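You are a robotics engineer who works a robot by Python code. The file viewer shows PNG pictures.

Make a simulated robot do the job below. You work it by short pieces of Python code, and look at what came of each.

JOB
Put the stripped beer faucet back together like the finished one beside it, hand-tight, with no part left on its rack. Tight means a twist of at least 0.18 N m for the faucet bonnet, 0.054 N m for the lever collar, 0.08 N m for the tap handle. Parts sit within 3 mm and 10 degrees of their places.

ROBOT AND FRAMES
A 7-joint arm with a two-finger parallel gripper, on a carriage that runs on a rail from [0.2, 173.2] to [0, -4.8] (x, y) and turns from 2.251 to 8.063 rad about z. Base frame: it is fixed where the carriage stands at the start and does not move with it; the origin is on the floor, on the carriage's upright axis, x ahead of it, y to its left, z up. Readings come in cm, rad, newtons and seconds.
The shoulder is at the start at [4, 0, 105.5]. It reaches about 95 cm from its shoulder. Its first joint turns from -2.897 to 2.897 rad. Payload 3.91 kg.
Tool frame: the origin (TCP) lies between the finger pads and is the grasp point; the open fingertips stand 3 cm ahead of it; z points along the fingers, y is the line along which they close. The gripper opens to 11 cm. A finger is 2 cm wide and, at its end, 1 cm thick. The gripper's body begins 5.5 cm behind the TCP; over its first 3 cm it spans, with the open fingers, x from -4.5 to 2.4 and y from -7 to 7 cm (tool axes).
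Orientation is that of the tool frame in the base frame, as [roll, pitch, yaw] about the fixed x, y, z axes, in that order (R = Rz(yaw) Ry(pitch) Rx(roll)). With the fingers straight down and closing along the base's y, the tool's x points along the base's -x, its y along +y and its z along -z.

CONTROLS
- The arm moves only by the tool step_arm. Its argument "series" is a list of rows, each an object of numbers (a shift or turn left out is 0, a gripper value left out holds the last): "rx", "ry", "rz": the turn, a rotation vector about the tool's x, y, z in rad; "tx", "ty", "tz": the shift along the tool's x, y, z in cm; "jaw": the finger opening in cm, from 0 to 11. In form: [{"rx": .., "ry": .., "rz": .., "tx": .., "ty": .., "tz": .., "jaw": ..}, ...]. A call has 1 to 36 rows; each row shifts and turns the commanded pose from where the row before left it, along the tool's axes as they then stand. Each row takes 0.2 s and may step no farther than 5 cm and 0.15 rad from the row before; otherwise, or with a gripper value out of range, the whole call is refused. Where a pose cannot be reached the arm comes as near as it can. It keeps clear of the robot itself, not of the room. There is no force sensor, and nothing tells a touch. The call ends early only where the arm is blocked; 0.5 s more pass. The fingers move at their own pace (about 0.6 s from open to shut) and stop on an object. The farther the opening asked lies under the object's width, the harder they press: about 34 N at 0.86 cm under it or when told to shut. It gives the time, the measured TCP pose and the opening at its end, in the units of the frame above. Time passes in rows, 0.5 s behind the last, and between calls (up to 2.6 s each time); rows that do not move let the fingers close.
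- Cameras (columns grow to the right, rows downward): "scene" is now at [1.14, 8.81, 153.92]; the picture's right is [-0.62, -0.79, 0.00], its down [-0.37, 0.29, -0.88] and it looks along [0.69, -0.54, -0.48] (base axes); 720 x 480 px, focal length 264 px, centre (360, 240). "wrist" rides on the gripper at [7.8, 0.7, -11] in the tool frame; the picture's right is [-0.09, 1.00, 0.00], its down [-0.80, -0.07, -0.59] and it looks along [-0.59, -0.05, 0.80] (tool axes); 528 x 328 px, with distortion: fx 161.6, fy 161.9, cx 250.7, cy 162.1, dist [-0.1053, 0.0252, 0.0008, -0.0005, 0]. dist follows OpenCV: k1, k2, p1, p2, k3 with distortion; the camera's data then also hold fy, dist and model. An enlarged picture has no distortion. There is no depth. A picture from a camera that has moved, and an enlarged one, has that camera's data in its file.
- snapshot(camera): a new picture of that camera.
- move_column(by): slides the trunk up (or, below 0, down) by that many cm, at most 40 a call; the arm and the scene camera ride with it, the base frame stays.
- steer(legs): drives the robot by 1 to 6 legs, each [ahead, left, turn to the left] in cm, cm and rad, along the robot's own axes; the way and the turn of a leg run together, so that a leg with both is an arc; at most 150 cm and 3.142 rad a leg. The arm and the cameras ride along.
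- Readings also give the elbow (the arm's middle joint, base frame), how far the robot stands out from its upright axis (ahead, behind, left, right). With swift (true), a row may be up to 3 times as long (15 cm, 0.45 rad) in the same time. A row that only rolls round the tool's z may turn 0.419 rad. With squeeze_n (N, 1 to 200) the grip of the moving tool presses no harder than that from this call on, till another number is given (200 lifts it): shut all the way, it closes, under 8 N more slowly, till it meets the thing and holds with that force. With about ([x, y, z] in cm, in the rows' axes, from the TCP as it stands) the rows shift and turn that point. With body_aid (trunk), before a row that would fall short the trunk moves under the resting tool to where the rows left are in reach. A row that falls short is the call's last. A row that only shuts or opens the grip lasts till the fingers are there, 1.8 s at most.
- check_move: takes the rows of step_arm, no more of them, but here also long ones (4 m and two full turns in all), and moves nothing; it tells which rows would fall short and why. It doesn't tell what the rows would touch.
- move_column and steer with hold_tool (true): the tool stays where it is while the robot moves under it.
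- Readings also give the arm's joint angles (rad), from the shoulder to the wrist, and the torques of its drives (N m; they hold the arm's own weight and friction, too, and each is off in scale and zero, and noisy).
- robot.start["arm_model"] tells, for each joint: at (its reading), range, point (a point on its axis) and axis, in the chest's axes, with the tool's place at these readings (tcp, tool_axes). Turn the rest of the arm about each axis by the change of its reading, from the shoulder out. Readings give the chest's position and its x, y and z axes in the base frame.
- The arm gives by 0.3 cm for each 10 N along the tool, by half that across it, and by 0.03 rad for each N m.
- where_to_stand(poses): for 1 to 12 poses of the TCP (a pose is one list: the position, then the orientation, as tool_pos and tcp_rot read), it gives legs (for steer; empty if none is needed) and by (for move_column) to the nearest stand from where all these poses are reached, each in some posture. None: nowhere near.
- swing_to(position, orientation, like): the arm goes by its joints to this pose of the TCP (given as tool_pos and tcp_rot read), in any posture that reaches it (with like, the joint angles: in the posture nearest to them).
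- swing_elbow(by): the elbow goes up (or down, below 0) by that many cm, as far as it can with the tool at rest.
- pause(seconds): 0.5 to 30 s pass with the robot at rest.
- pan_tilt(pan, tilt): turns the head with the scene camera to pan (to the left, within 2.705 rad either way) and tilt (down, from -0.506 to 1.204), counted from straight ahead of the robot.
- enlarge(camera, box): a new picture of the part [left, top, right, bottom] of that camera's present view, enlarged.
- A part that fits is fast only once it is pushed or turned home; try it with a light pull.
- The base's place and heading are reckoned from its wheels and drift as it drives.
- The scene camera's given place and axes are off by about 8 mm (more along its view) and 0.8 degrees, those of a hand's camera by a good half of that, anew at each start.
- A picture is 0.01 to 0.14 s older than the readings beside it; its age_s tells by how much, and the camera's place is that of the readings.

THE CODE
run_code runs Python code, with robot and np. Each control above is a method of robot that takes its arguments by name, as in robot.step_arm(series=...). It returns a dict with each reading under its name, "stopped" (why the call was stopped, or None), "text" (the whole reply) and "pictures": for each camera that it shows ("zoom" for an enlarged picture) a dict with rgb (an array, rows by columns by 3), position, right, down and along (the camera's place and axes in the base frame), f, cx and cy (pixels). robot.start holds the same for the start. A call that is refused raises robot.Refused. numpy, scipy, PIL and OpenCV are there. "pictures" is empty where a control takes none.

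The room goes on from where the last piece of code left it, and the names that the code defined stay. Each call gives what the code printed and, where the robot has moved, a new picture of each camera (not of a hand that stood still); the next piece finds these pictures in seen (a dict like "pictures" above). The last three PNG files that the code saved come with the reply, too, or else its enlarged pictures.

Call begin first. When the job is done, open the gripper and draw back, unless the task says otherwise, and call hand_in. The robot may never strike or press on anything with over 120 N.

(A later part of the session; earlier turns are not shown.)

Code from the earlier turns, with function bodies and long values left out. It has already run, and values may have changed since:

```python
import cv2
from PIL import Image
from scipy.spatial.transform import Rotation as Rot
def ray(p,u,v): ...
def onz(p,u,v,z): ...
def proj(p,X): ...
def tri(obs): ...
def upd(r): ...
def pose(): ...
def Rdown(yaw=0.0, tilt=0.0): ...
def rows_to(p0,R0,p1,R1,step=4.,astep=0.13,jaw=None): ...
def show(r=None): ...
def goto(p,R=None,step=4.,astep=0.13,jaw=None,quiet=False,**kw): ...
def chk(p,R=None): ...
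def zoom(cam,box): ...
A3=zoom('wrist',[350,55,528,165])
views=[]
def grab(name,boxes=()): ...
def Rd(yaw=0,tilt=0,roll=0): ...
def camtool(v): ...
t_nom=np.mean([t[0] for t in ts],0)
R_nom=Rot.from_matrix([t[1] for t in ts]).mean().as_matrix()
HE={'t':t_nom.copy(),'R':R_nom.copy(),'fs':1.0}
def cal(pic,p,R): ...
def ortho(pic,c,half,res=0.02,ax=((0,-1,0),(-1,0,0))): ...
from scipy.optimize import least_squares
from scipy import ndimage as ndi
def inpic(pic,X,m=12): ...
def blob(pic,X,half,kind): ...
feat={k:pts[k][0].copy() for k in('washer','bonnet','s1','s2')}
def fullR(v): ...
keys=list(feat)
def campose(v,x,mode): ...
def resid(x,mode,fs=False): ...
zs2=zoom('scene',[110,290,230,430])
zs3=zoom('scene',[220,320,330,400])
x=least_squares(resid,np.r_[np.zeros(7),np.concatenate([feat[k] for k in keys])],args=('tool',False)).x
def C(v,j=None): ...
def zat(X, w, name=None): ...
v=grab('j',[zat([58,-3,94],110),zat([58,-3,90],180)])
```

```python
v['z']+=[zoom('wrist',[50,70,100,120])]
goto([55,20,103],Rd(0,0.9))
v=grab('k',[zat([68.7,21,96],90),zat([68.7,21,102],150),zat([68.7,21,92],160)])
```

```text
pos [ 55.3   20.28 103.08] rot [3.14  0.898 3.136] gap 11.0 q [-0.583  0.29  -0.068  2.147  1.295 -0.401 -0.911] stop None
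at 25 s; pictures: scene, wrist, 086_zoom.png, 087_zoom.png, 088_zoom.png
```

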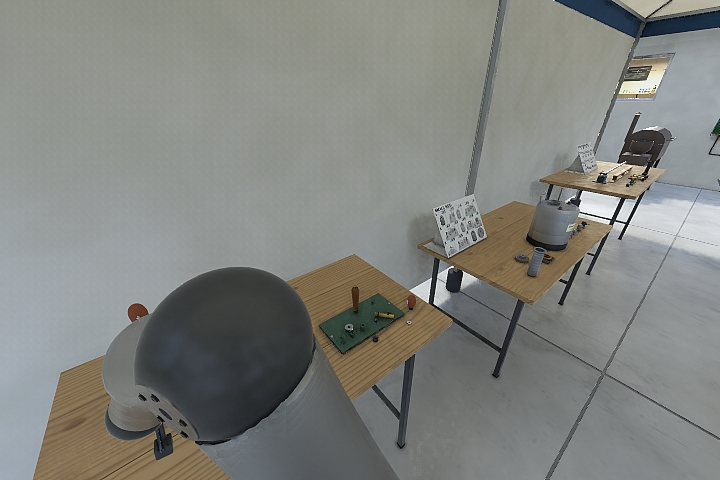

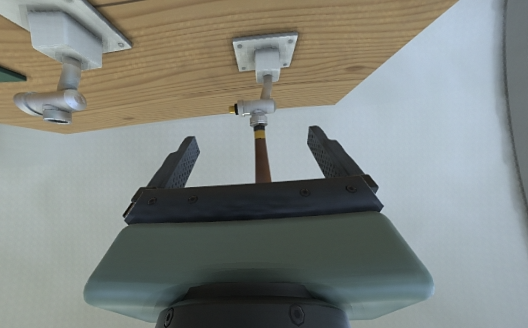

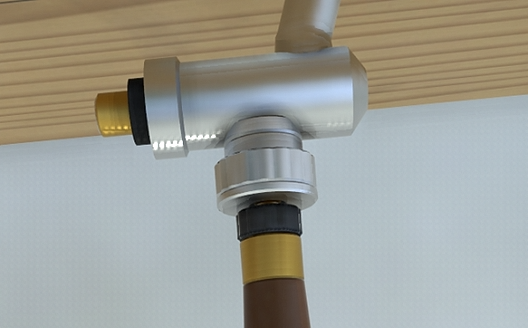

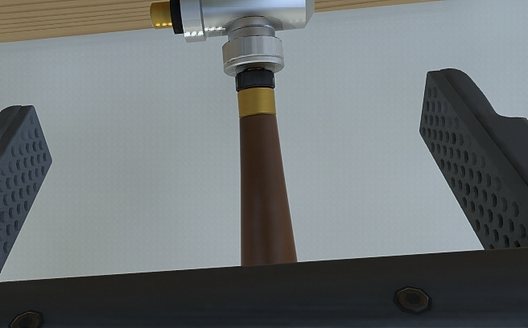

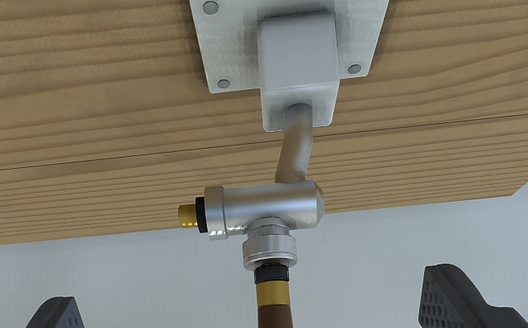

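```python
goto([55,21,119],Rd(0,0.9))
v=grab('l',[zat([68.7,21,112],100),zat([68.7,21,104],200)])
def grid(pic,c,half,ax,res=None,tick=1.0,size=700):
    res=res or 2*half/size
    im,G=ortho(pic,c,half,res,ax); im=im.copy(); n=im.shape[0]
    c=np.array(c,float)
    for a in(0,1):
        e=np.array(ax[a],float); c0=c@e
        for t in np.arange(np.ceil((c0-half)/tick),np.floor((c0+half)/tick)+1)*tick:
            i=int(round((t-c0)/res+(n-1)/2)); sg=np.sign(e[np.argmax(np.abs(e))])
            o=im.copy()
            if a==0: cv2.line(o,(i,0),(i,n),(0,255,255),1)
            else: cv2.line(o,(0,i),(n,i),(0,255,255),1)
            im=cv2.addWeighted(im,0.7,o,0.3,0)
            cv2.putText(im,'%g'%round(t*sg,2),(i+2,12) if a==0 else (2,i-2),0,0.4,(255,255,0),1)
    return im
def save(*ims,name='m.png'):
    h=max(i.shape[0] for i in ims)
    Image.fromarray(np.hstack([np.pad(i,((0,h-i.shape[0]),(0,0),(0,0))) for i in ims])).save(name)
V={v['name']:v for v in views}
print(tri([(C(V['i'],1),52,227),(C(V['k'],0),97,115)]))
print('neck',tri([(C(V['i'],0),222,292),(C(V['j'],0),234,287)]))
YZ=((0,-1,0),(0,0,-1));XY=((0,-1,0),(-1,0,0))
save(grid(C(V['j'],0),[58.2,-4,94.5],5,YZ),grid(C(V['k'],0),[68.7,21,96],6,YZ))
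save(grid(C(V['l'],0),[68.7,21,112],6,YZ),grid(C(V['l'],1),[68.7,21,106],12,YZ,tick=2),name='m2.png')
```

```text
pos [ 54.92  20.97 118.79] rot [3.136 0.896 3.135] gap 11.0 q [-0.536  0.068  0.007  1.93   2.194 -0.522 -1.901] stop None
(array([68.466, 16.257, 93.995]), [0.021, 0.021])
neck (array([57.932, -3.955, 96.794]), [0.019, 0.019])
at 27 s; pictures: scene, wrist, m.png, m2.png
```

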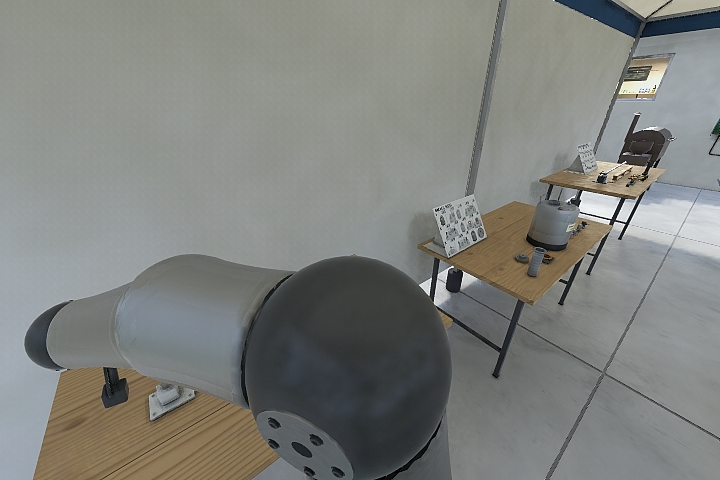

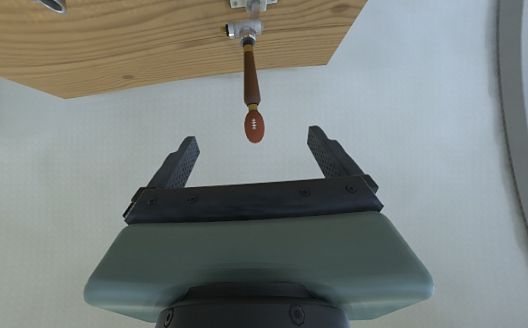

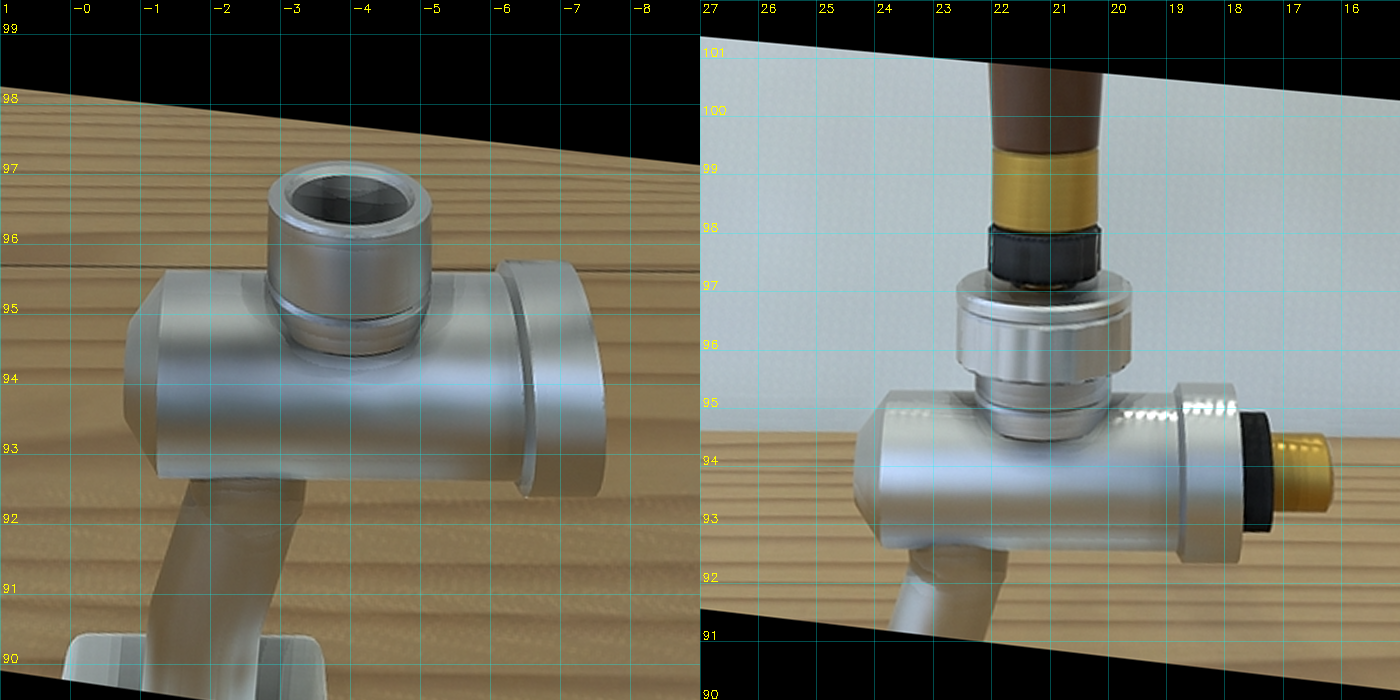

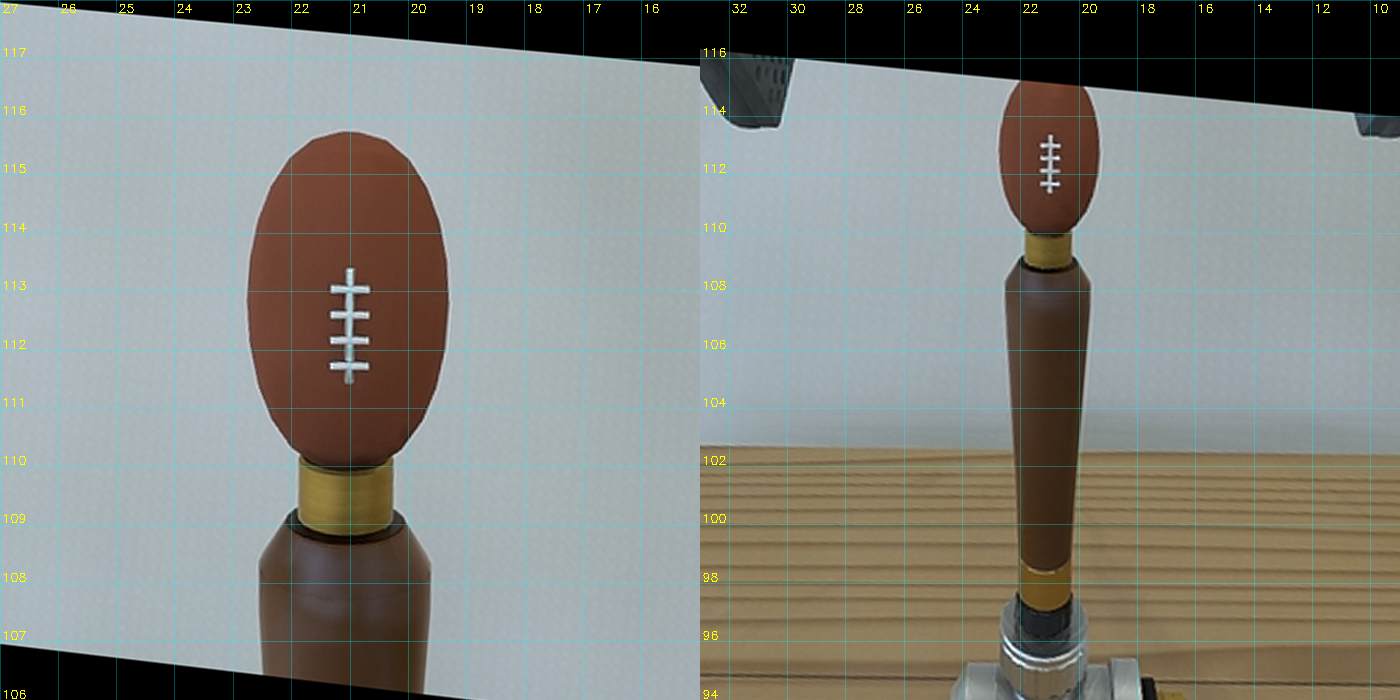

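```python
goto([55,20,106],Rd(0,0.9))
goto([55,-3,106],Rd(0,0.9))
goto([60,-4.6,108],Rd(0,0.0))
```

```text
pos [ 55.09  19.96 105.98] rot [-3.137  0.904 -3.137] gap 11.0 q [-0.576  0.229 -0.061  2.136  1.445 -0.391 -1.089] stop None
pos [ 54.89  -3.12 105.98] rot [-3.138  0.9   -3.136] gap 11.0 q [ 0.377  0.117  0.302  2.293 -0.251 -0.166  0.171] stop None
pos [ 60.05  -4.56 108.1 ] rot [ 3.137 -0.005 -3.14 ] gap 11.0 q [ 0.497  0.555  0.623  1.431 -0.325  1.264  0.15 ] stop None
at 31 s; pictures: scene, wrist
```

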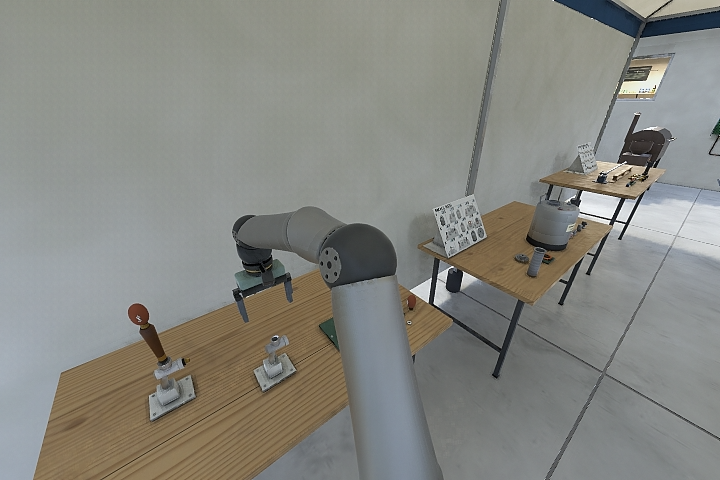

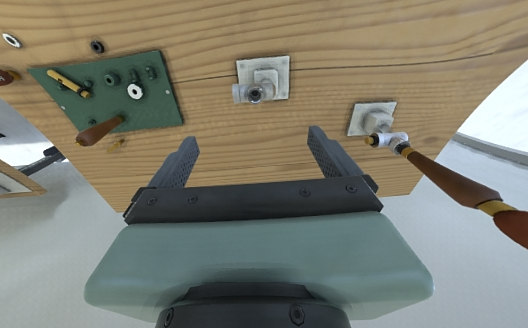

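```python
v=grab('m',[zat([58,-4,95],88),zat([58,-2,86],100),zat([68.5,21,86],100)])
goto([65.3,-4.6,103],Rd())
v=grab('n',[zat([58,-4,95],88),zat([58,-2,86],110)])
goto([58,-14,106],Rd(0.0,0.0))
goto([58,-12,100],Rd(np.pi/2,0.5))
v=grab('o',[zat([58,-7.3,94],70),zat([58,-4,91],160)])
V={v['name']:v for v in views}
save(grid(C(V['n'],0),[58,-4,96.8],4,XY),grid(C(V['n'],1),[58,-2,85.7],7,XY))
save(V['o']['z'][0]['rgb'],V['o']['z'][1]['rgb'],name='m2.png')
```

```text
pos [ 65.3   -4.62 102.88] rot [-3.139  0.    -3.14 ] gap 11.0 q [ 0.417  0.738  0.592  1.274 -0.408  1.246  0.178] stop None
pos [ 58.   -13.9  106.07] rot [-3.139  0.003 -3.138] gap 11.0 q [ 0.686  0.56   0.635  1.489 -0.346  1.203 -0.002] stop None
pos [ 57.93 -12.05  99.92] rot [-3.14   0.501 -1.577] gap 11.0 q [ 1.042  0.942  1.124  1.491 -0.344  1.208 -1.552] stop None
at 37 s; pictures: scene, wrist, m.png, m2.png
```

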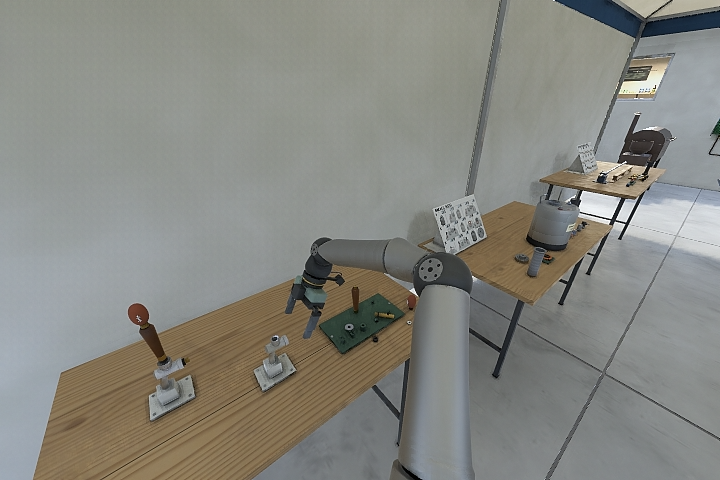

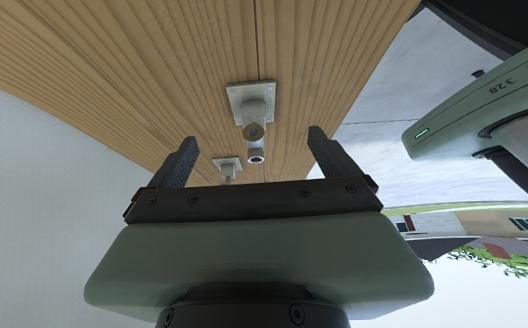

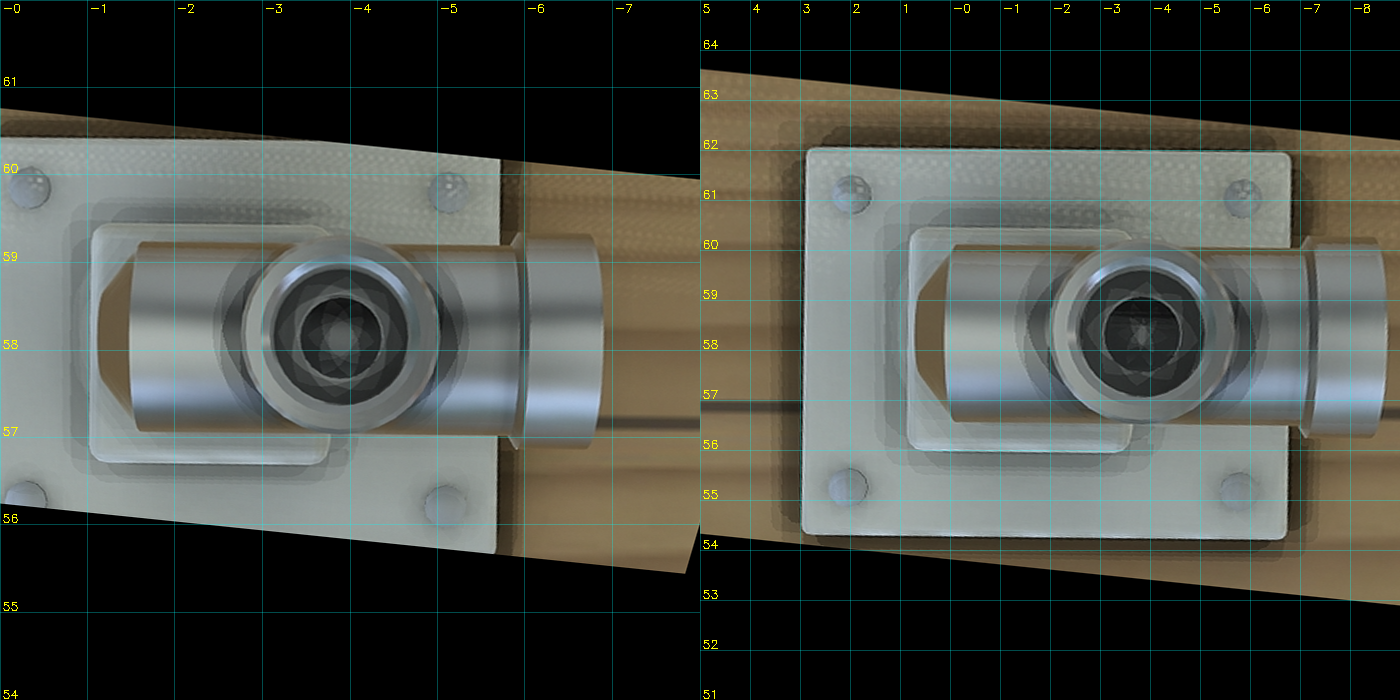

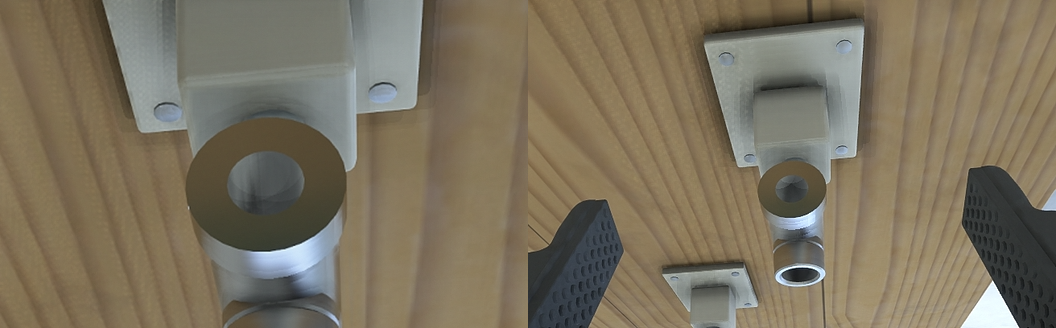

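```python
goto([58,-14,108],Rd(np.pi/2,0.0))
goto([56,-18,108],Rd(0,0.0))
def jaw(g,n=0,**kw):
    r=upd(robot.step_arm(series=[dict(jaw=float(g))]+[dict(tx=0)]*n,**kw)); return r
def toolcam(pic):
    return cal(pic,np.zeros(3),np.eye(3))
F={}
for g in (8,3,0):
    r=jaw(g); print(r['finger_gap'])
    F[g]=(r['finger_gap'],zoom('wrist',[170,100,340,205]))
TXY=((0,1,0),(1,0,0))
save(*[F[g][1]['rgb'] for g in F])
save(*[grid(toolcam(F[g][1]),[0,0,3],5.5 if g==8 else 3,TXY,size=500) for g in F],name='m2.png')
```

```text
pos [ 58.26 -13.99 108.08] rot [ 3.141 -0.003 -1.57 ] gap 11.0 q [ 0.887  0.684  1.019  1.443 -0.59   1.34  -1.407] stop None
pos [ 55.8  -18.18 107.95] rot [3.136 0.    3.14 ] gap 11.0 q [ 0.813  0.534  0.691  1.492 -0.344  1.243 -0.077] stop None
8.01
3.04
0.0
at 43 s; pictures: scene, wrist, m.png, m2.png
```

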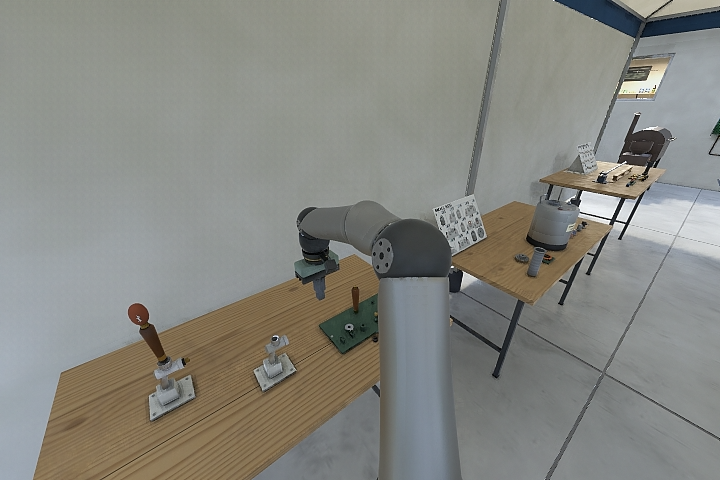

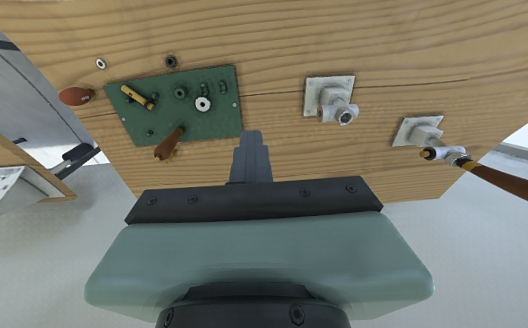

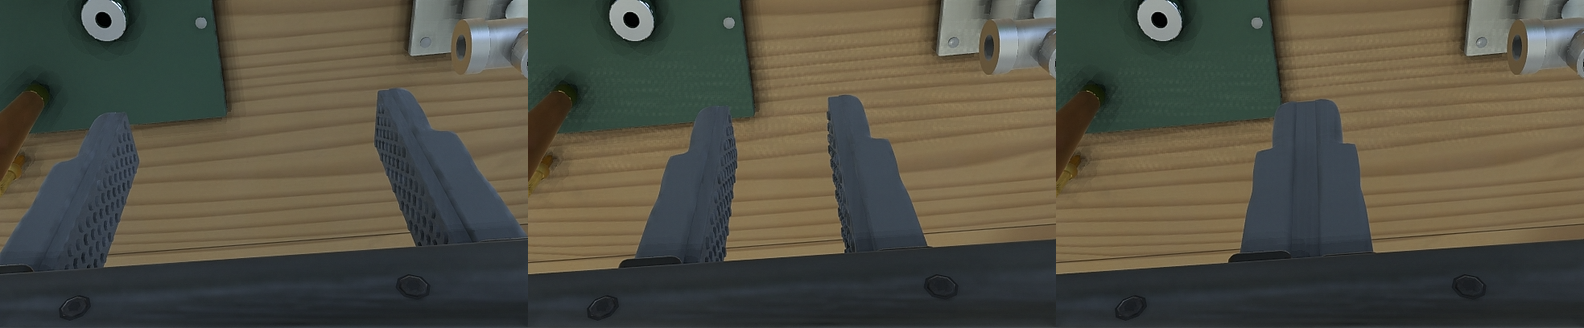

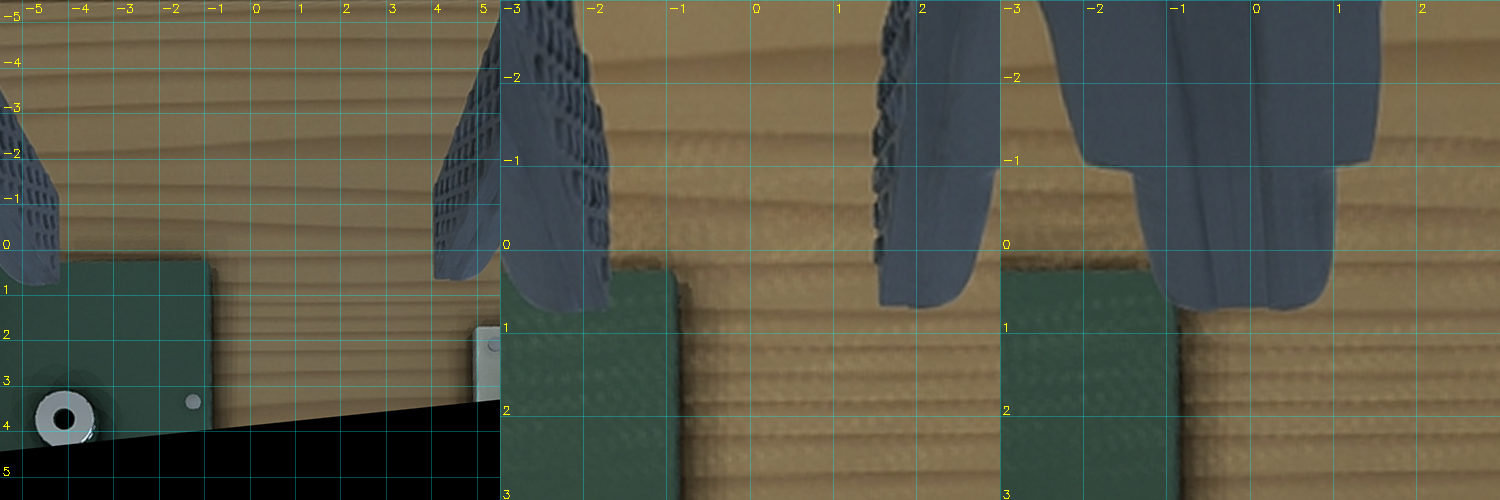

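```python
r=jaw(10); gF=r['finger_gap']; print(gF)
FL=zoom('wrist',[150,128,245,195]); FR=zoom('wrist',[275,118,370,185])
def up(im,k=2): return cv2.resize(im,None,fx=k,fy=k,interpolation=cv2.INTER_CUBIC)
def bright(im,g=0.6): return (255*(im/255.)**g).astype(np.uint8)
save(up(bright(FL['rgb'])),name='m.png');save(up(bright(FR['rgb'])),name='m2.png')
for z in (FL,FR): print({a:b for a,b in z.items() if a in('f','cx','cy')})
```

```text
10.03
{'f': 759.2, 'cx': 524.6, 'cy': 167.4}
{'f': 745.3, 'cx': -86.1, 'cy': 217.0}
at 44 s; pictures: scene, wrist, m.png, m2.png
```

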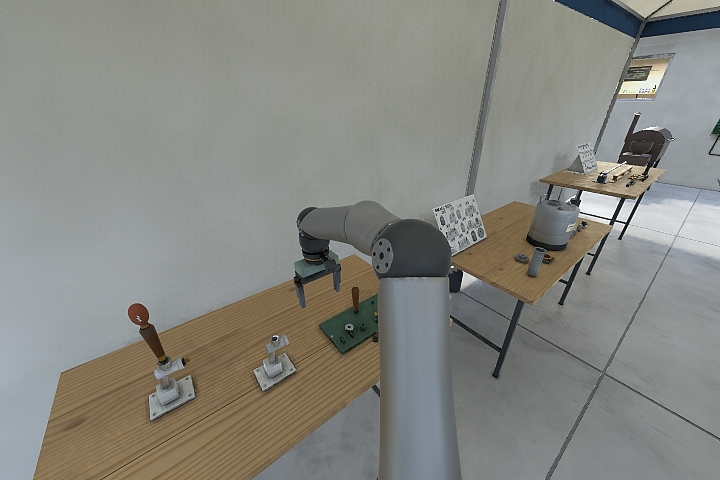

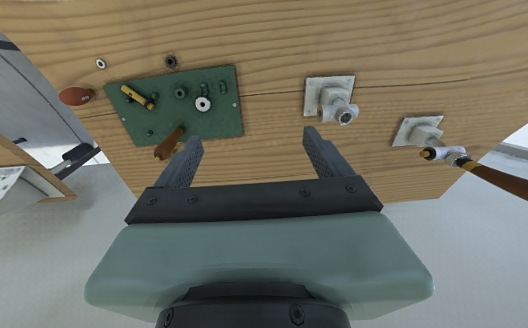

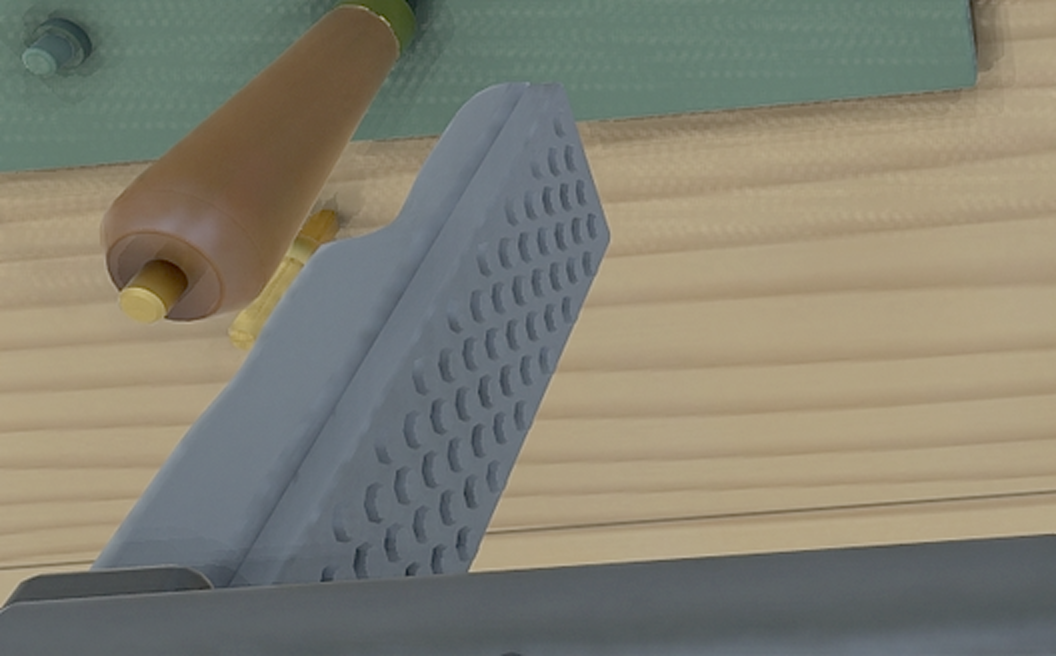

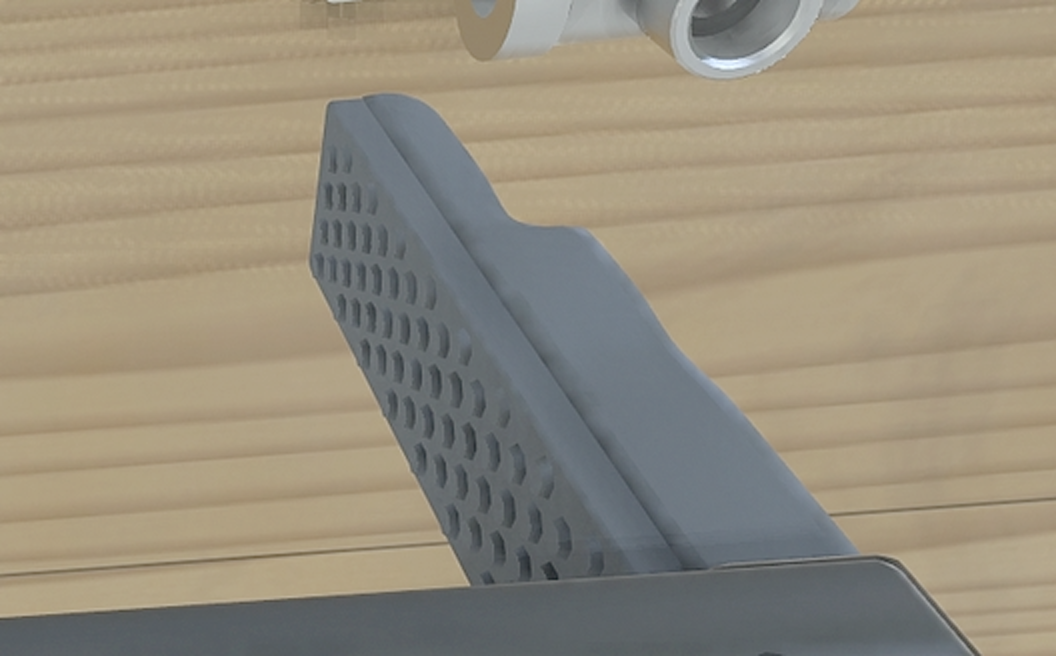

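```python
PO=np.float32(0.5)
def fitcirc(pic,X,rad,search=0.45,ax=XY,res=0.012,band=0.06,arc=None,fixr=False):
    half=rad+search+0.15
    im,G=ortho(pic,X,half,res,ax); n=im.shape[0]; c=(n-1)/2
    f=cv2.GaussianBlur(im.astype(np.float32),(0,0),1.5)
    gx=cv2.Sobel(f,cv2.CV_32F,1,0)/8;gy=cv2.Sobel(f,cv2.CV_32F,0,1)/8
    th=np.linspace(0,2*np.pi,72,endpoint=False) if arc is None else np.radians(np.linspace(arc[0],arc[1],60))
    s=int(search/res);acc=np.zeros((2*s+1,2*s+1),np.float32);ci=int(c)
    for t in th:
        g=np.sqrt(np.linalg.norm(gx*np.cos(t)+gy*np.sin(t),axis=2))
        i=ci+int(round(rad/res*np.sin(t)));j=ci+int(round(rad/res*np.cos(t)))
        acc+=g[i-s:i+s+1,j-s:j+s+1]
    i,j=np.unravel_index(np.argmax(cv2.GaussianBlur(acc,(0,0),1)),acc.shape)
    cx,cy,rr=ci+j-s,ci+i-s,rad/res
    for it in range(2):
        rs=rr+np.arange(-band/res,band/res+.01,0.5);E=[]
        for t in th:
            xs=cx+rs*np.cos(t);ys=cy+rs*np.sin(t)
            g=np.linalg.norm([ndi.map_coordinates(gx[...,k]*np.cos(t)+gy[...,k]*np.sin(t),[ys,xs],order=1) for k in range(3)],axis=0)
            k=np.argmax(g)
            if 0<k<len(rs)-1: E.append((xs[k],ys[k]))
        E=np.array(E)
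        if len(E)<10: return None,im
        so=least_squares(lambda q:np.hypot(E[:,0]-q[0],E[:,1]-q[1])-(rad/res if fixr else q[2]),[cx,cy,rr],loss='cauchy',f_scale=1.0)
        cx,cy,rr=so.x
        if fixr: rr=rad/res
    Cc=np.array(X,float)+(cx-c)*res*np.array(ax[0])+(cy-c)*res*np.array(ax[1])
    im=im.copy()
    for t in th[::2]: cv2.circle(im,(int(round(cx+rr*np.cos(t))),int(round(cy+rr*np.sin(t)))),1,(255,0,0),-1)
    return (Cc,rr*res,float(np.mean(np.abs(so.fun)<1.8))*len(E)/len(th)),im
LM={'s1':([57.76,-47.89,85.47],0.385),'s2':([58.06,-21.92,85.46],0.385),'washer':([46.57,-46.96,84.86],0.75),'bonnet':([56.84,-28.23,86.65],0.53),
 'p1':([61.1,2.0,85.6],0.39),'p2':([61.05,-5.85,85.6],0.39),'p3':([55.25,2.05,85.6],0.39),'p4':([55.17,-5.8,85.6],0.39),'neck':([58.1,-3.9,96.8],0.77)}
LM={k:(np.array(a,float),b) for k,(a,b) in LM.items()}
def avgpose(v):
    Rc=fullR(v);R2=Rc@R_nom.T;p2=v['full']['position']-R2@t_nom
    return (v['p']+p2)/2,Rot.from_matrix([v['R'],R2]).mean().as_matrix()
O=[];th=[]
for i,v in enumerate(views):
    row=[];p,R=avgpose(v)
    for k,(X,rad) in LM.items():
        zs=[cal(z,p,R) for z in v['z']];zs=[z for z in zs if inpic(z,X,14)]
        im=np.zeros((80,80,3),np.uint8)
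        if zs:
            z=max(zs,key=lambda z:z['f']);res,im=fitcirc(z,X,rad)
            im=cv2.resize(im,(80,80),interpolation=cv2.INTER_AREA)
            if res:
                O.append((i,k,z,proj(z,res[0])[0],res[1],res[2]));cv2.putText(im,'%d %s %.1f'%(i,k[:2],res[2]),(1,10),0,0.35,(255,255,0),1)
        row.append(im)
    th.append(np.vstack(row))
save(*th)
```

```text
at 44 s; pictures: m.png
```

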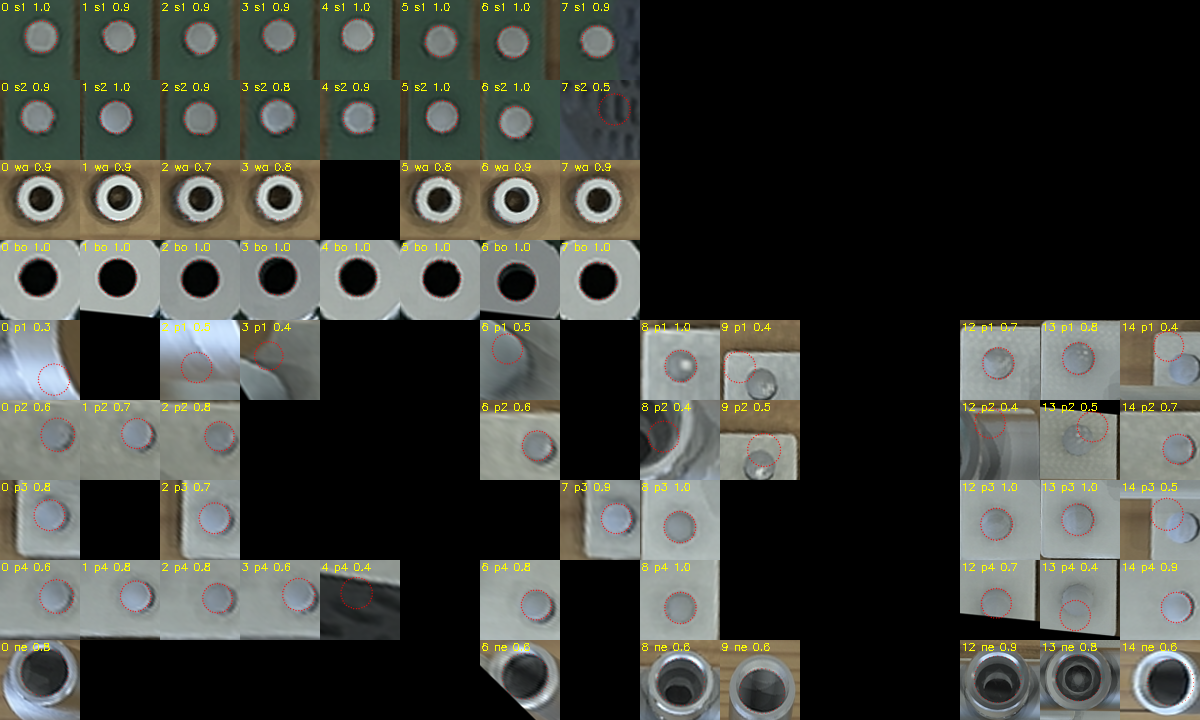

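```python
FO=[(FL,(561,85),(1,-1)),(FL,(611,241),(-1,-1)),(FR,(329,101),(1,1)),(FR,(309,269),(-1,1))]
FE=[(FL,(468,575),(-1,-1)),(FR,(472,584),(-1,1))]
lk=[k for k in LM if k!='neck']
def BA(O,usef=True):
    vi=sorted({o[0] for o in O});P={i:avgpose(views[i]) for i in vi}
    nl=len(lk)
    def f(x):
        t=t_nom+x[:3];Rh=R_nom@Rot.from_rotvec(x[3:6]).as_matrix();w,zt,go=x[6:9]
        L=x[9:9+3*nl].reshape(-1,3);D=x[9+3*nl:].reshape(-1,6);out=[]
        cam={}
        for j,i in enumerate(vi):
            p,R=P[i];R=R@Rot.from_rotvec(D[j,3:]).as_matrix();cam[i]=(p+D[j,:3]+R@t,R@Rh)
        for i,k,z,uv,_,q in O:
            pc,Rc=cam[i];c=Rc.T@(L[lk.index(k)]-pc)
            out+=list((c[:2]/c[2]*z['f']+[z['cx'],z['cy']]-uv)/0.4)
        out+=list((D[:,:3]/0.055).ravel())+list((D[:,3:]/0.0012).ravel())
        if usef:
            for z,uv,(sx,sy) in FO:
                c=Rh.T@(np.array([sx*w,sy*(gF/2+go),zt])-t);out+=list((c[:2]/c[2]*z['f']+[z['cx'],z['cy']]-np.array(uv)/2)/1.0)
        out+=[(w-1)/0.1,(zt-3)/0.3,go/0.04]+list(x[:3]/0.4)+list(x[3:6]/0.008)
        return np.array(out)
    x0=np.r_[np.zeros(6),1,3,0,np.concatenate([LM[k][0] for k in lk]),np.zeros(6*len(vi))]
    s=least_squares(f,x0,loss='soft_l1',f_scale=2)
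    sd=np.sqrt(np.diag(np.linalg.pinv(s.jac.T@s.jac)))
    print('dt',s.x[:3],'drot',s.x[3:6].round(4),'finger',s.x[6:9],'sd',sd[:9].round(4),'cost',s.cost)
    return s,vi
def good(O): return [o for o in O if o[1]!='neck' and o[5]>=0.65]
s,vi=BA(good(O))
def applyBA(s,vi):
    HE['t']=t_nom+s.x[:3];HE['R']=R_nom@Rot.from_rotvec(s.x[3:6]).as_matrix()
    for j,k in enumerate(lk): LM[k]=(s.x[9+3*j:12+3*j].copy(),LM[k][1])
    D=s.x[9+3*len(lk):].reshape(-1,6)
    for v in views: v['pf'],v['Rf']=avgpose(v)
    for j,i in enumerate(vi):
        p,R=avgpose(views[i]);views[i]['pf']=p+D[j,:3];views[i]['Rf']=R@Rot.from_rotvec(D[j,3:]).as_matrix()
    return D
applyBA(s,vi)
def detect(v,i,keys,search=0.2):
    out=[];p,R=(v['pf'],v['Rf']) if 'pf' in v else avgpose(v)
    for k in keys:
        X,rad=LM[k]
        zs=[cal(z,p,R) for z in v['z']];zs=[z for z in zs if inpic(z,X,14)]
        if zs:
            z=max(zs,key=lambda z:z['f']);res,im=fitcirc(z,X,rad,search=search)
            if res: out.append((i,k,z,proj(z,res[0])[0],res[1],res[2]))
    return out
O=sum([detect(v,i,lk) for i,v in enumerate(views)],[])
print(len(good(O)))
BA(good(O),False)
s,vi=BA(good(O));D=applyBA(s,vi);print(D.round(3))
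for k in lk: print(k,LM[k][0])
print([(o[0],o[1],s.fun[2*j:2*j+2].round(1)) for j,o in enumerate(good(O)) if np.abs(s.fun[2*j:2*j+2]).max()>2]); print(s.fun[-17:])
```

```text
dt [-0.202 -0.077 -0.357] drot [ 0.    -0.006  0.005] finger [0.968 2.717 0.033] sd [0.073 0.031 0.105 0.002 0.002 0.001 0.014 0.139 0.031] cost 17.95009952709767
54
dt [-0.134 -0.014 -0.308] drot [-0.002 -0.007  0.003] finger [ 1.  3. -0.] sd [0.092 0.07  0.086 0.003 0.002 0.002 0.1   0.3   0.04 ] cost 22.544173192111618
dt [-0.184 -0.051 -0.306] drot [-0.001 -0.007  0.004] finger [0.97  2.784 0.04 ] sd [0.07  0.028 0.077 0.002 0.001 0.001 0.014 0.119 0.03 ] cost 24.35898002048772
[[-0.023  0.038 -0.063 -0.     0.    -0.   ]
 [ 0.014  0.012 -0.044  0.    -0.     0.001]
 [-0.038  0.073 -0.032 -0.001  0.     0.   ]
 [-0.001 -0.039 -0.02   0.     0.     0.   ]
 [-0.067 -0.     0.001 -0.001  0.     0.   ]
 [ 0.016  0.029  0.028 -0.    -0.    -0.002]
 [-0.047 -0.02   0.092 -0.     0.    -0.001]
 [ 0.082 -0.052 -0.021  0.001 -0.001  0.001]
 [ 0.007  0.02   0.004 -0.    -0.    -0.   ]
 [ 0.035  0.055 -0.004 -0.    -0.     0.   ]
 [-0.004 -0.069  0.05   0.001  0.    -0.001]
 [-0.012 -0.04   0.015  0.     0.     0.   ]
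 [ 0.044 -0.006  0.008  0.    -0.    -0.   ]]
s1 [ 57.872 -47.938  85.276]
s2 [ 57.972 -21.814  85.143]
washer [ 46.612 -47.109  84.561]
bonnet [ 56.779 -28.167  86.378]
p1 [61.015  2.055 84.955]
p2 [60.994 -5.933 84.958]
p3 [55.033  2.076 84.974]
p4 [55.012 -5.906 84.945]
[]
[ 0.018 -0.73   0.129  0.133 -0.492  0.704  0.29   0.029 -0.3   -0.721  1.011 -0.459 -0.127 -0.766 -0.069 -0.88   0.509]
at 44 s; pictures: none, as the robot has not moved
```

```python
def C(v,j=None):
    p,R=(v['pf'],v['Rf']) if 'pf' in v else avgpose(v)
    return cal(v['full'] if j is None else v['z'][j],p,R)
V={v['name']:v for v in views}
XZ=((1,0,0),(0,0,-1))
print('neck',tri([(C(V['i'],0),222.5,292.5),(C(V['j'],0),234.5,287),(C(V['o'],1),271.5,275.5)]))
save(grid(C(V['n'],0),[58,-4,96.5],2,XY,tick=0.5,size=500),grid(C(V['m'],0),[58,-4,96.5],2,XY,tick=0.5,size=500),grid(C(V['j'],0),[58,-4,96.5],2,XY,tick=0.5,size=500))
save(grid(C(V['o'],0),[58,-7.3,93.6],2,XZ,tick=0.5,size=500),grid(C(V['j'],0),[58,-4,94.5],4,YZ,tick=0.5,size=700),name='m2.png')
```

```text
neck (array([57.954, -3.916, 96.508]), [0.073, 0.021, 0.062])
at 44 s; pictures: m.png, m2.png
```

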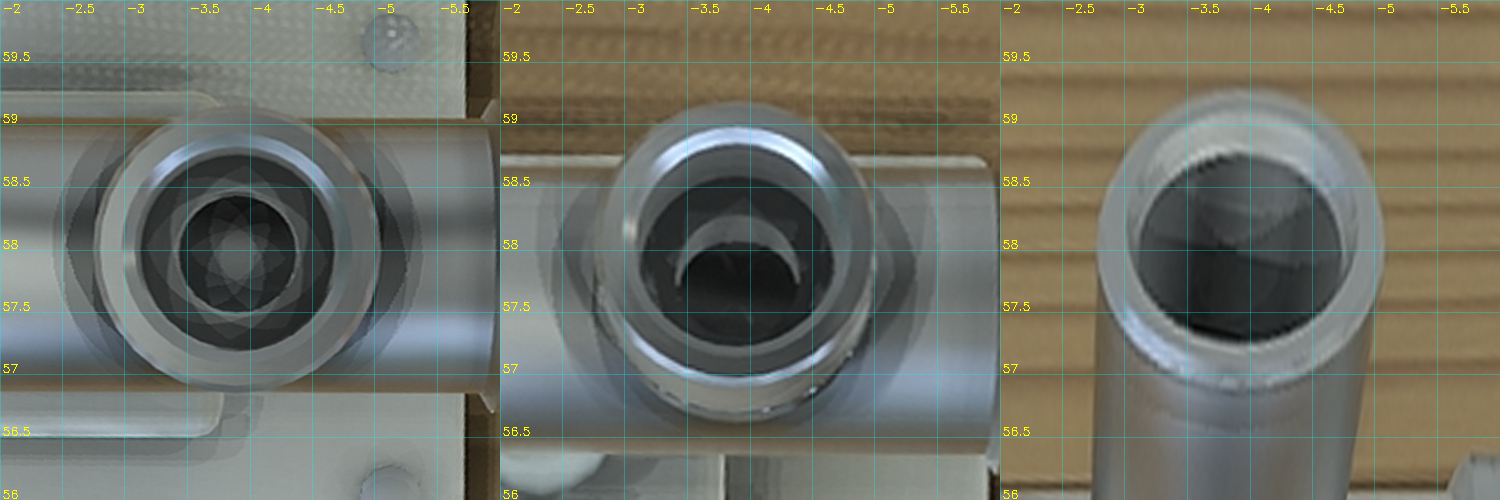

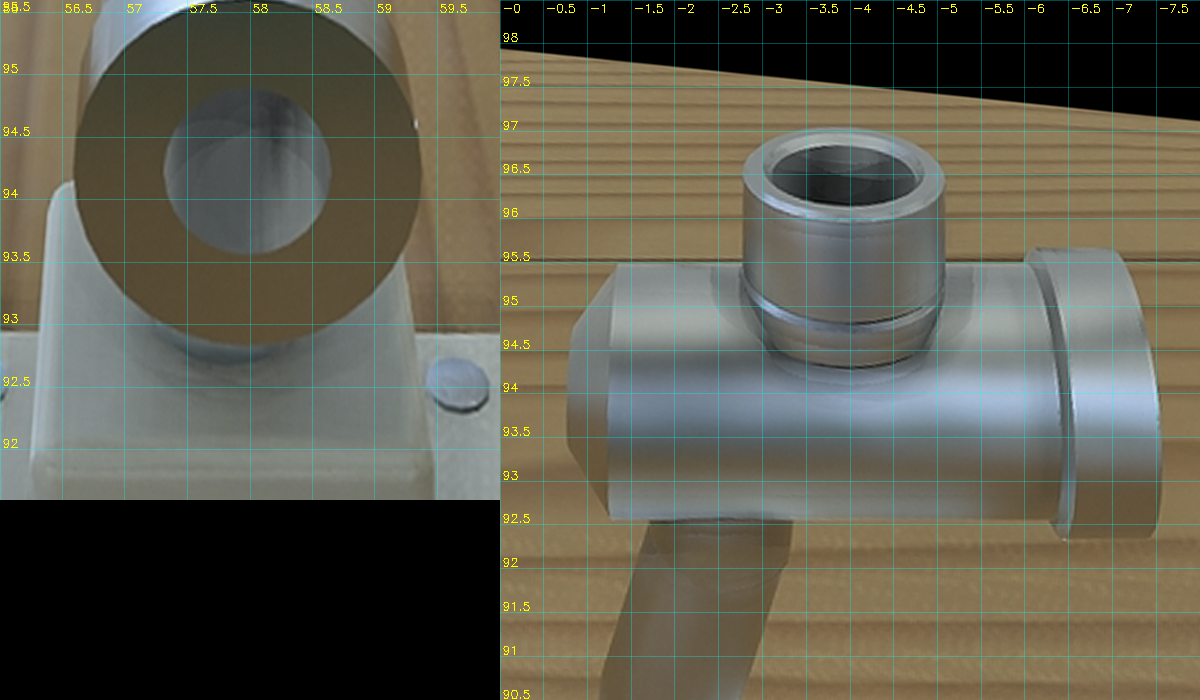

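```python
def zat(X,w):
    p,R=pose(); f=cal(views[0]['full'],p,R); u,vv=proj(f,X)[0]; h=w*328/528
    u=np.clip(u,w/2,528-w/2);vv=np.clip(vv,h/2,328-h/2)
    return [u-w/2,vv-h/2,u+w/2,vv+h/2]
def localize(v,keys,search=0.25,verbose=True):
    if 'pf' in v: del v['pf'],v['Rf']
    for it,se in enumerate((search,0.1)):
        ob=[o for o in detect(v,0,keys,se) if o[5]>=0.6]
        p,R=avgpose(v)
        def f(x):
            Rn=R@Rot.from_rotvec(x[3:]).as_matrix();pc=p+x[:3]+Rn@HE['t'];Rc=Rn@HE['R'];out=[]
            for _,k,z,uv,_,q in ob:
                c=Rc.T@(LM[k][0]-pc);out+=list((c[:2]/c[2]*z['f']+[z['cx'],z['cy']]-uv)/(0.3+0.012*z['f']/c[2]))
            return np.r_[out,x[:3]/0.06,x[3:]/0.0012]
        s=least_squares(f,np.zeros(6),loss='soft_l1',f_scale=1.5)
        v['pf'],v['Rf']=p+s.x[:3],R@Rot.from_rotvec(s.x[3:]).as_matrix()
    if verbose: print(v['name'],'loc',[o[1] for o in ob],'d',s.x[:3].round(3),'res',np.abs(s.fun[:-6]).max().round(1) if ob else None,'pose',v['pf'])
    return v
goto([54,-30,106],Rd())
goto([52,-42,104],Rd())
goto([53,-42,96],Rd(),jaw=8)
v=grab('p',[zat([52.5,-42,86],88),zat(LM['s1'][0],70),zat(LM['washer'][0],70),zat(LM['bonnet'][0],70),zat([54,-51,87],110),zat([48,-32.6,85],70)])
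localize(v,['s1','washer','bonnet'])
save(grid(C(v,0),[52.5,-42,85.9],5,XY),grid(C(v,4),[54,-51,88],5,XY))
```

```text
pos [ 54.22 -29.94 106.15] rot [-3.137 -0.001  3.14 ] gap 10.03 q [ 0.927  0.628  0.618  1.372 -0.37   1.253 -0.284] stop None
pos [ 52.09 -41.88 103.79] rot [ 3.136  0.004 -3.141] gap 10.03 q [ 1.026  0.798  0.586  1.134 -0.414  1.319 -0.483] stop None
pos [ 53.2  -42.16  95.86] rot [-3.14   0.001  3.138] gap 8.02 q [ 1.009  0.897  0.571  1.183 -0.475  1.189 -0.438] stop None
p loc ['s1', 'washer', 'bonnet'] d [-0.071 -0.014 -0.029] res 0.6 pose [ 53.108 -42.147  95.946]
at 48 s; pictures: scene, wrist, m.png
```

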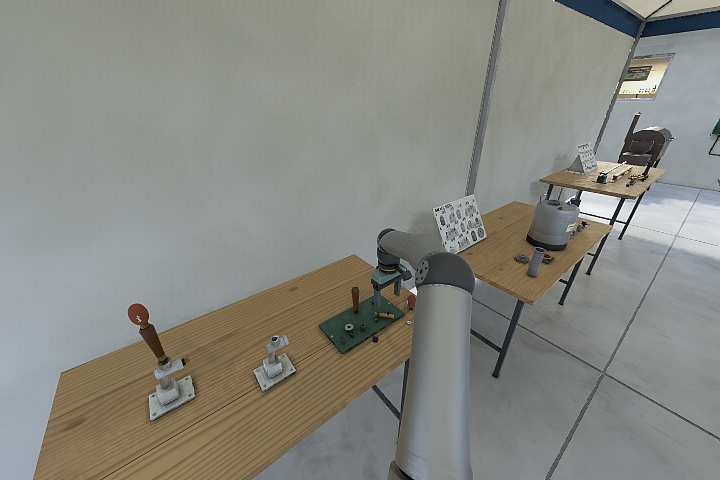

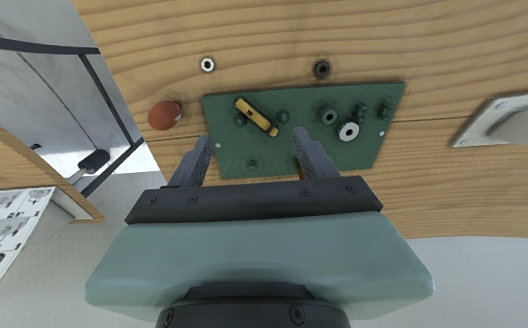

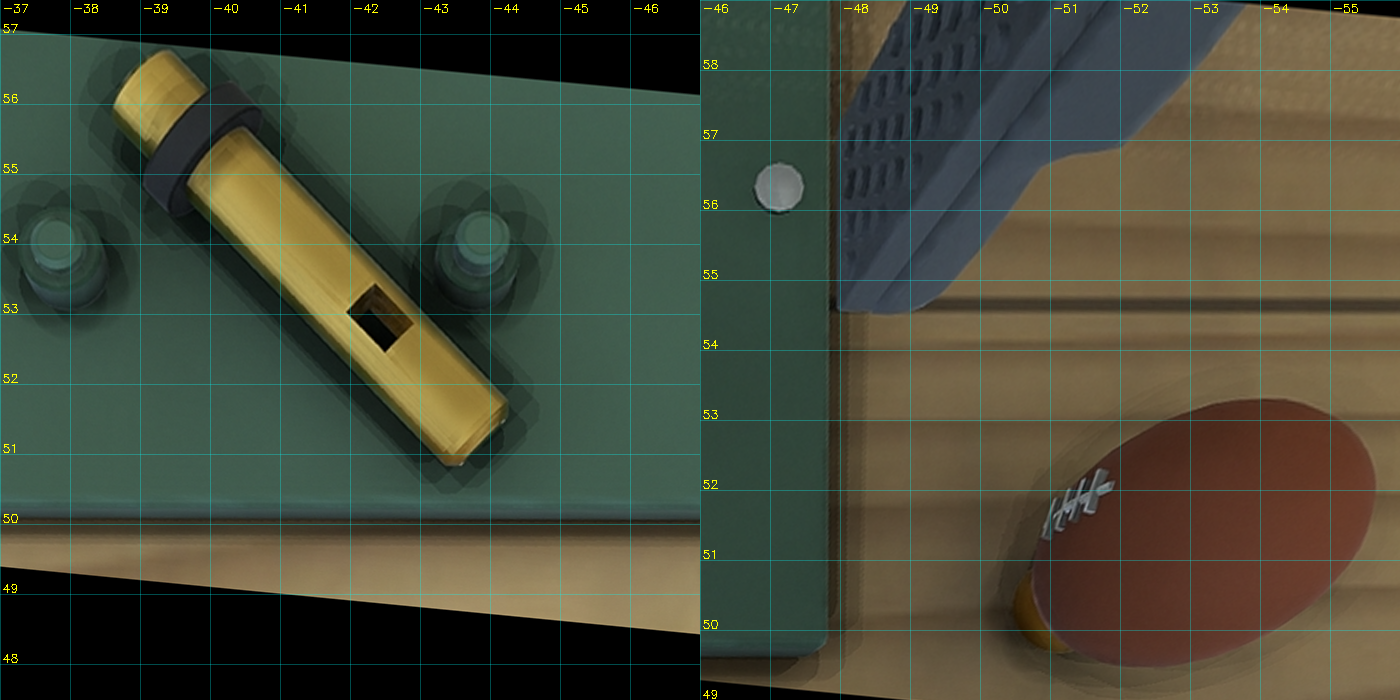

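```python
goto([54.8,-41.3,95],Rd(0.75),jaw=4)
v=grab('q',[zat([53.5,-41.6,86],88),zat(LM['s1'][0],70),zat(LM['washer'][0],70),zat(LM['bonnet'][0],70),zat([52.9,-42.3,86],50)])
localize(v,['s1','washer','bonnet'])
print(C(v,0)['position'])
def AX(yaw): return ((np.sin(yaw),-np.cos(yaw),0),(-np.cos(yaw),-np.sin(yaw),0))
def grid2(pic,c,half,ax,tick=0.5,size=700):
    res=2*half/size
    im,G=ortho(pic,c,half,res,ax); im=im.copy(); n=im.shape[0]
    for a in(0,1):
        for t in np.arange(-np.floor(half/tick),np.floor(half/tick)+1)*tick:
            i=int(round(t/res+(n-1)/2));o=im.copy();col=(255,0,255) if abs(t)<1e-6 else (0,255,255)
            if a==0: cv2.line(o,(i,0),(i,n),col,1)
            else: cv2.line(o,(0,i),(n,i),col,1)
            im=cv2.addWeighted(im,0.7,o,0.3,0)
            cv2.putText(im,'%g'%round(t,2),(i+2,12) if a==0 else (2,i-2),0,0.4,(255,255,0),1)
    return im
V={v['name']:v for v in views}
save(grid2(C(v,0),[53.7,-41.45,85.95],4.2,AX(0.75)),grid2(C(V['p'],0),[53.7,-41.45,85.95],4.2,AX(0.75)))
save(up(bright(v['z'][4]['rgb'])),name='m2.png')
```

```text
pos [ 54.43 -41.13  95.32] rot [ 3.141  0.    -2.387] gap 4.04 q [ 1.038  0.946  0.693  1.171 -0.586  1.215 -1.114] stop None
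q loc ['s1', 'washer'] d [-0.129 -0.037  0.035] res 0.4 pose [ 54.369 -41.087  95.342]
[ 48.322 -45.84  106.644]
at 50 s; pictures: scene, wrist, m.png, m2.png
```

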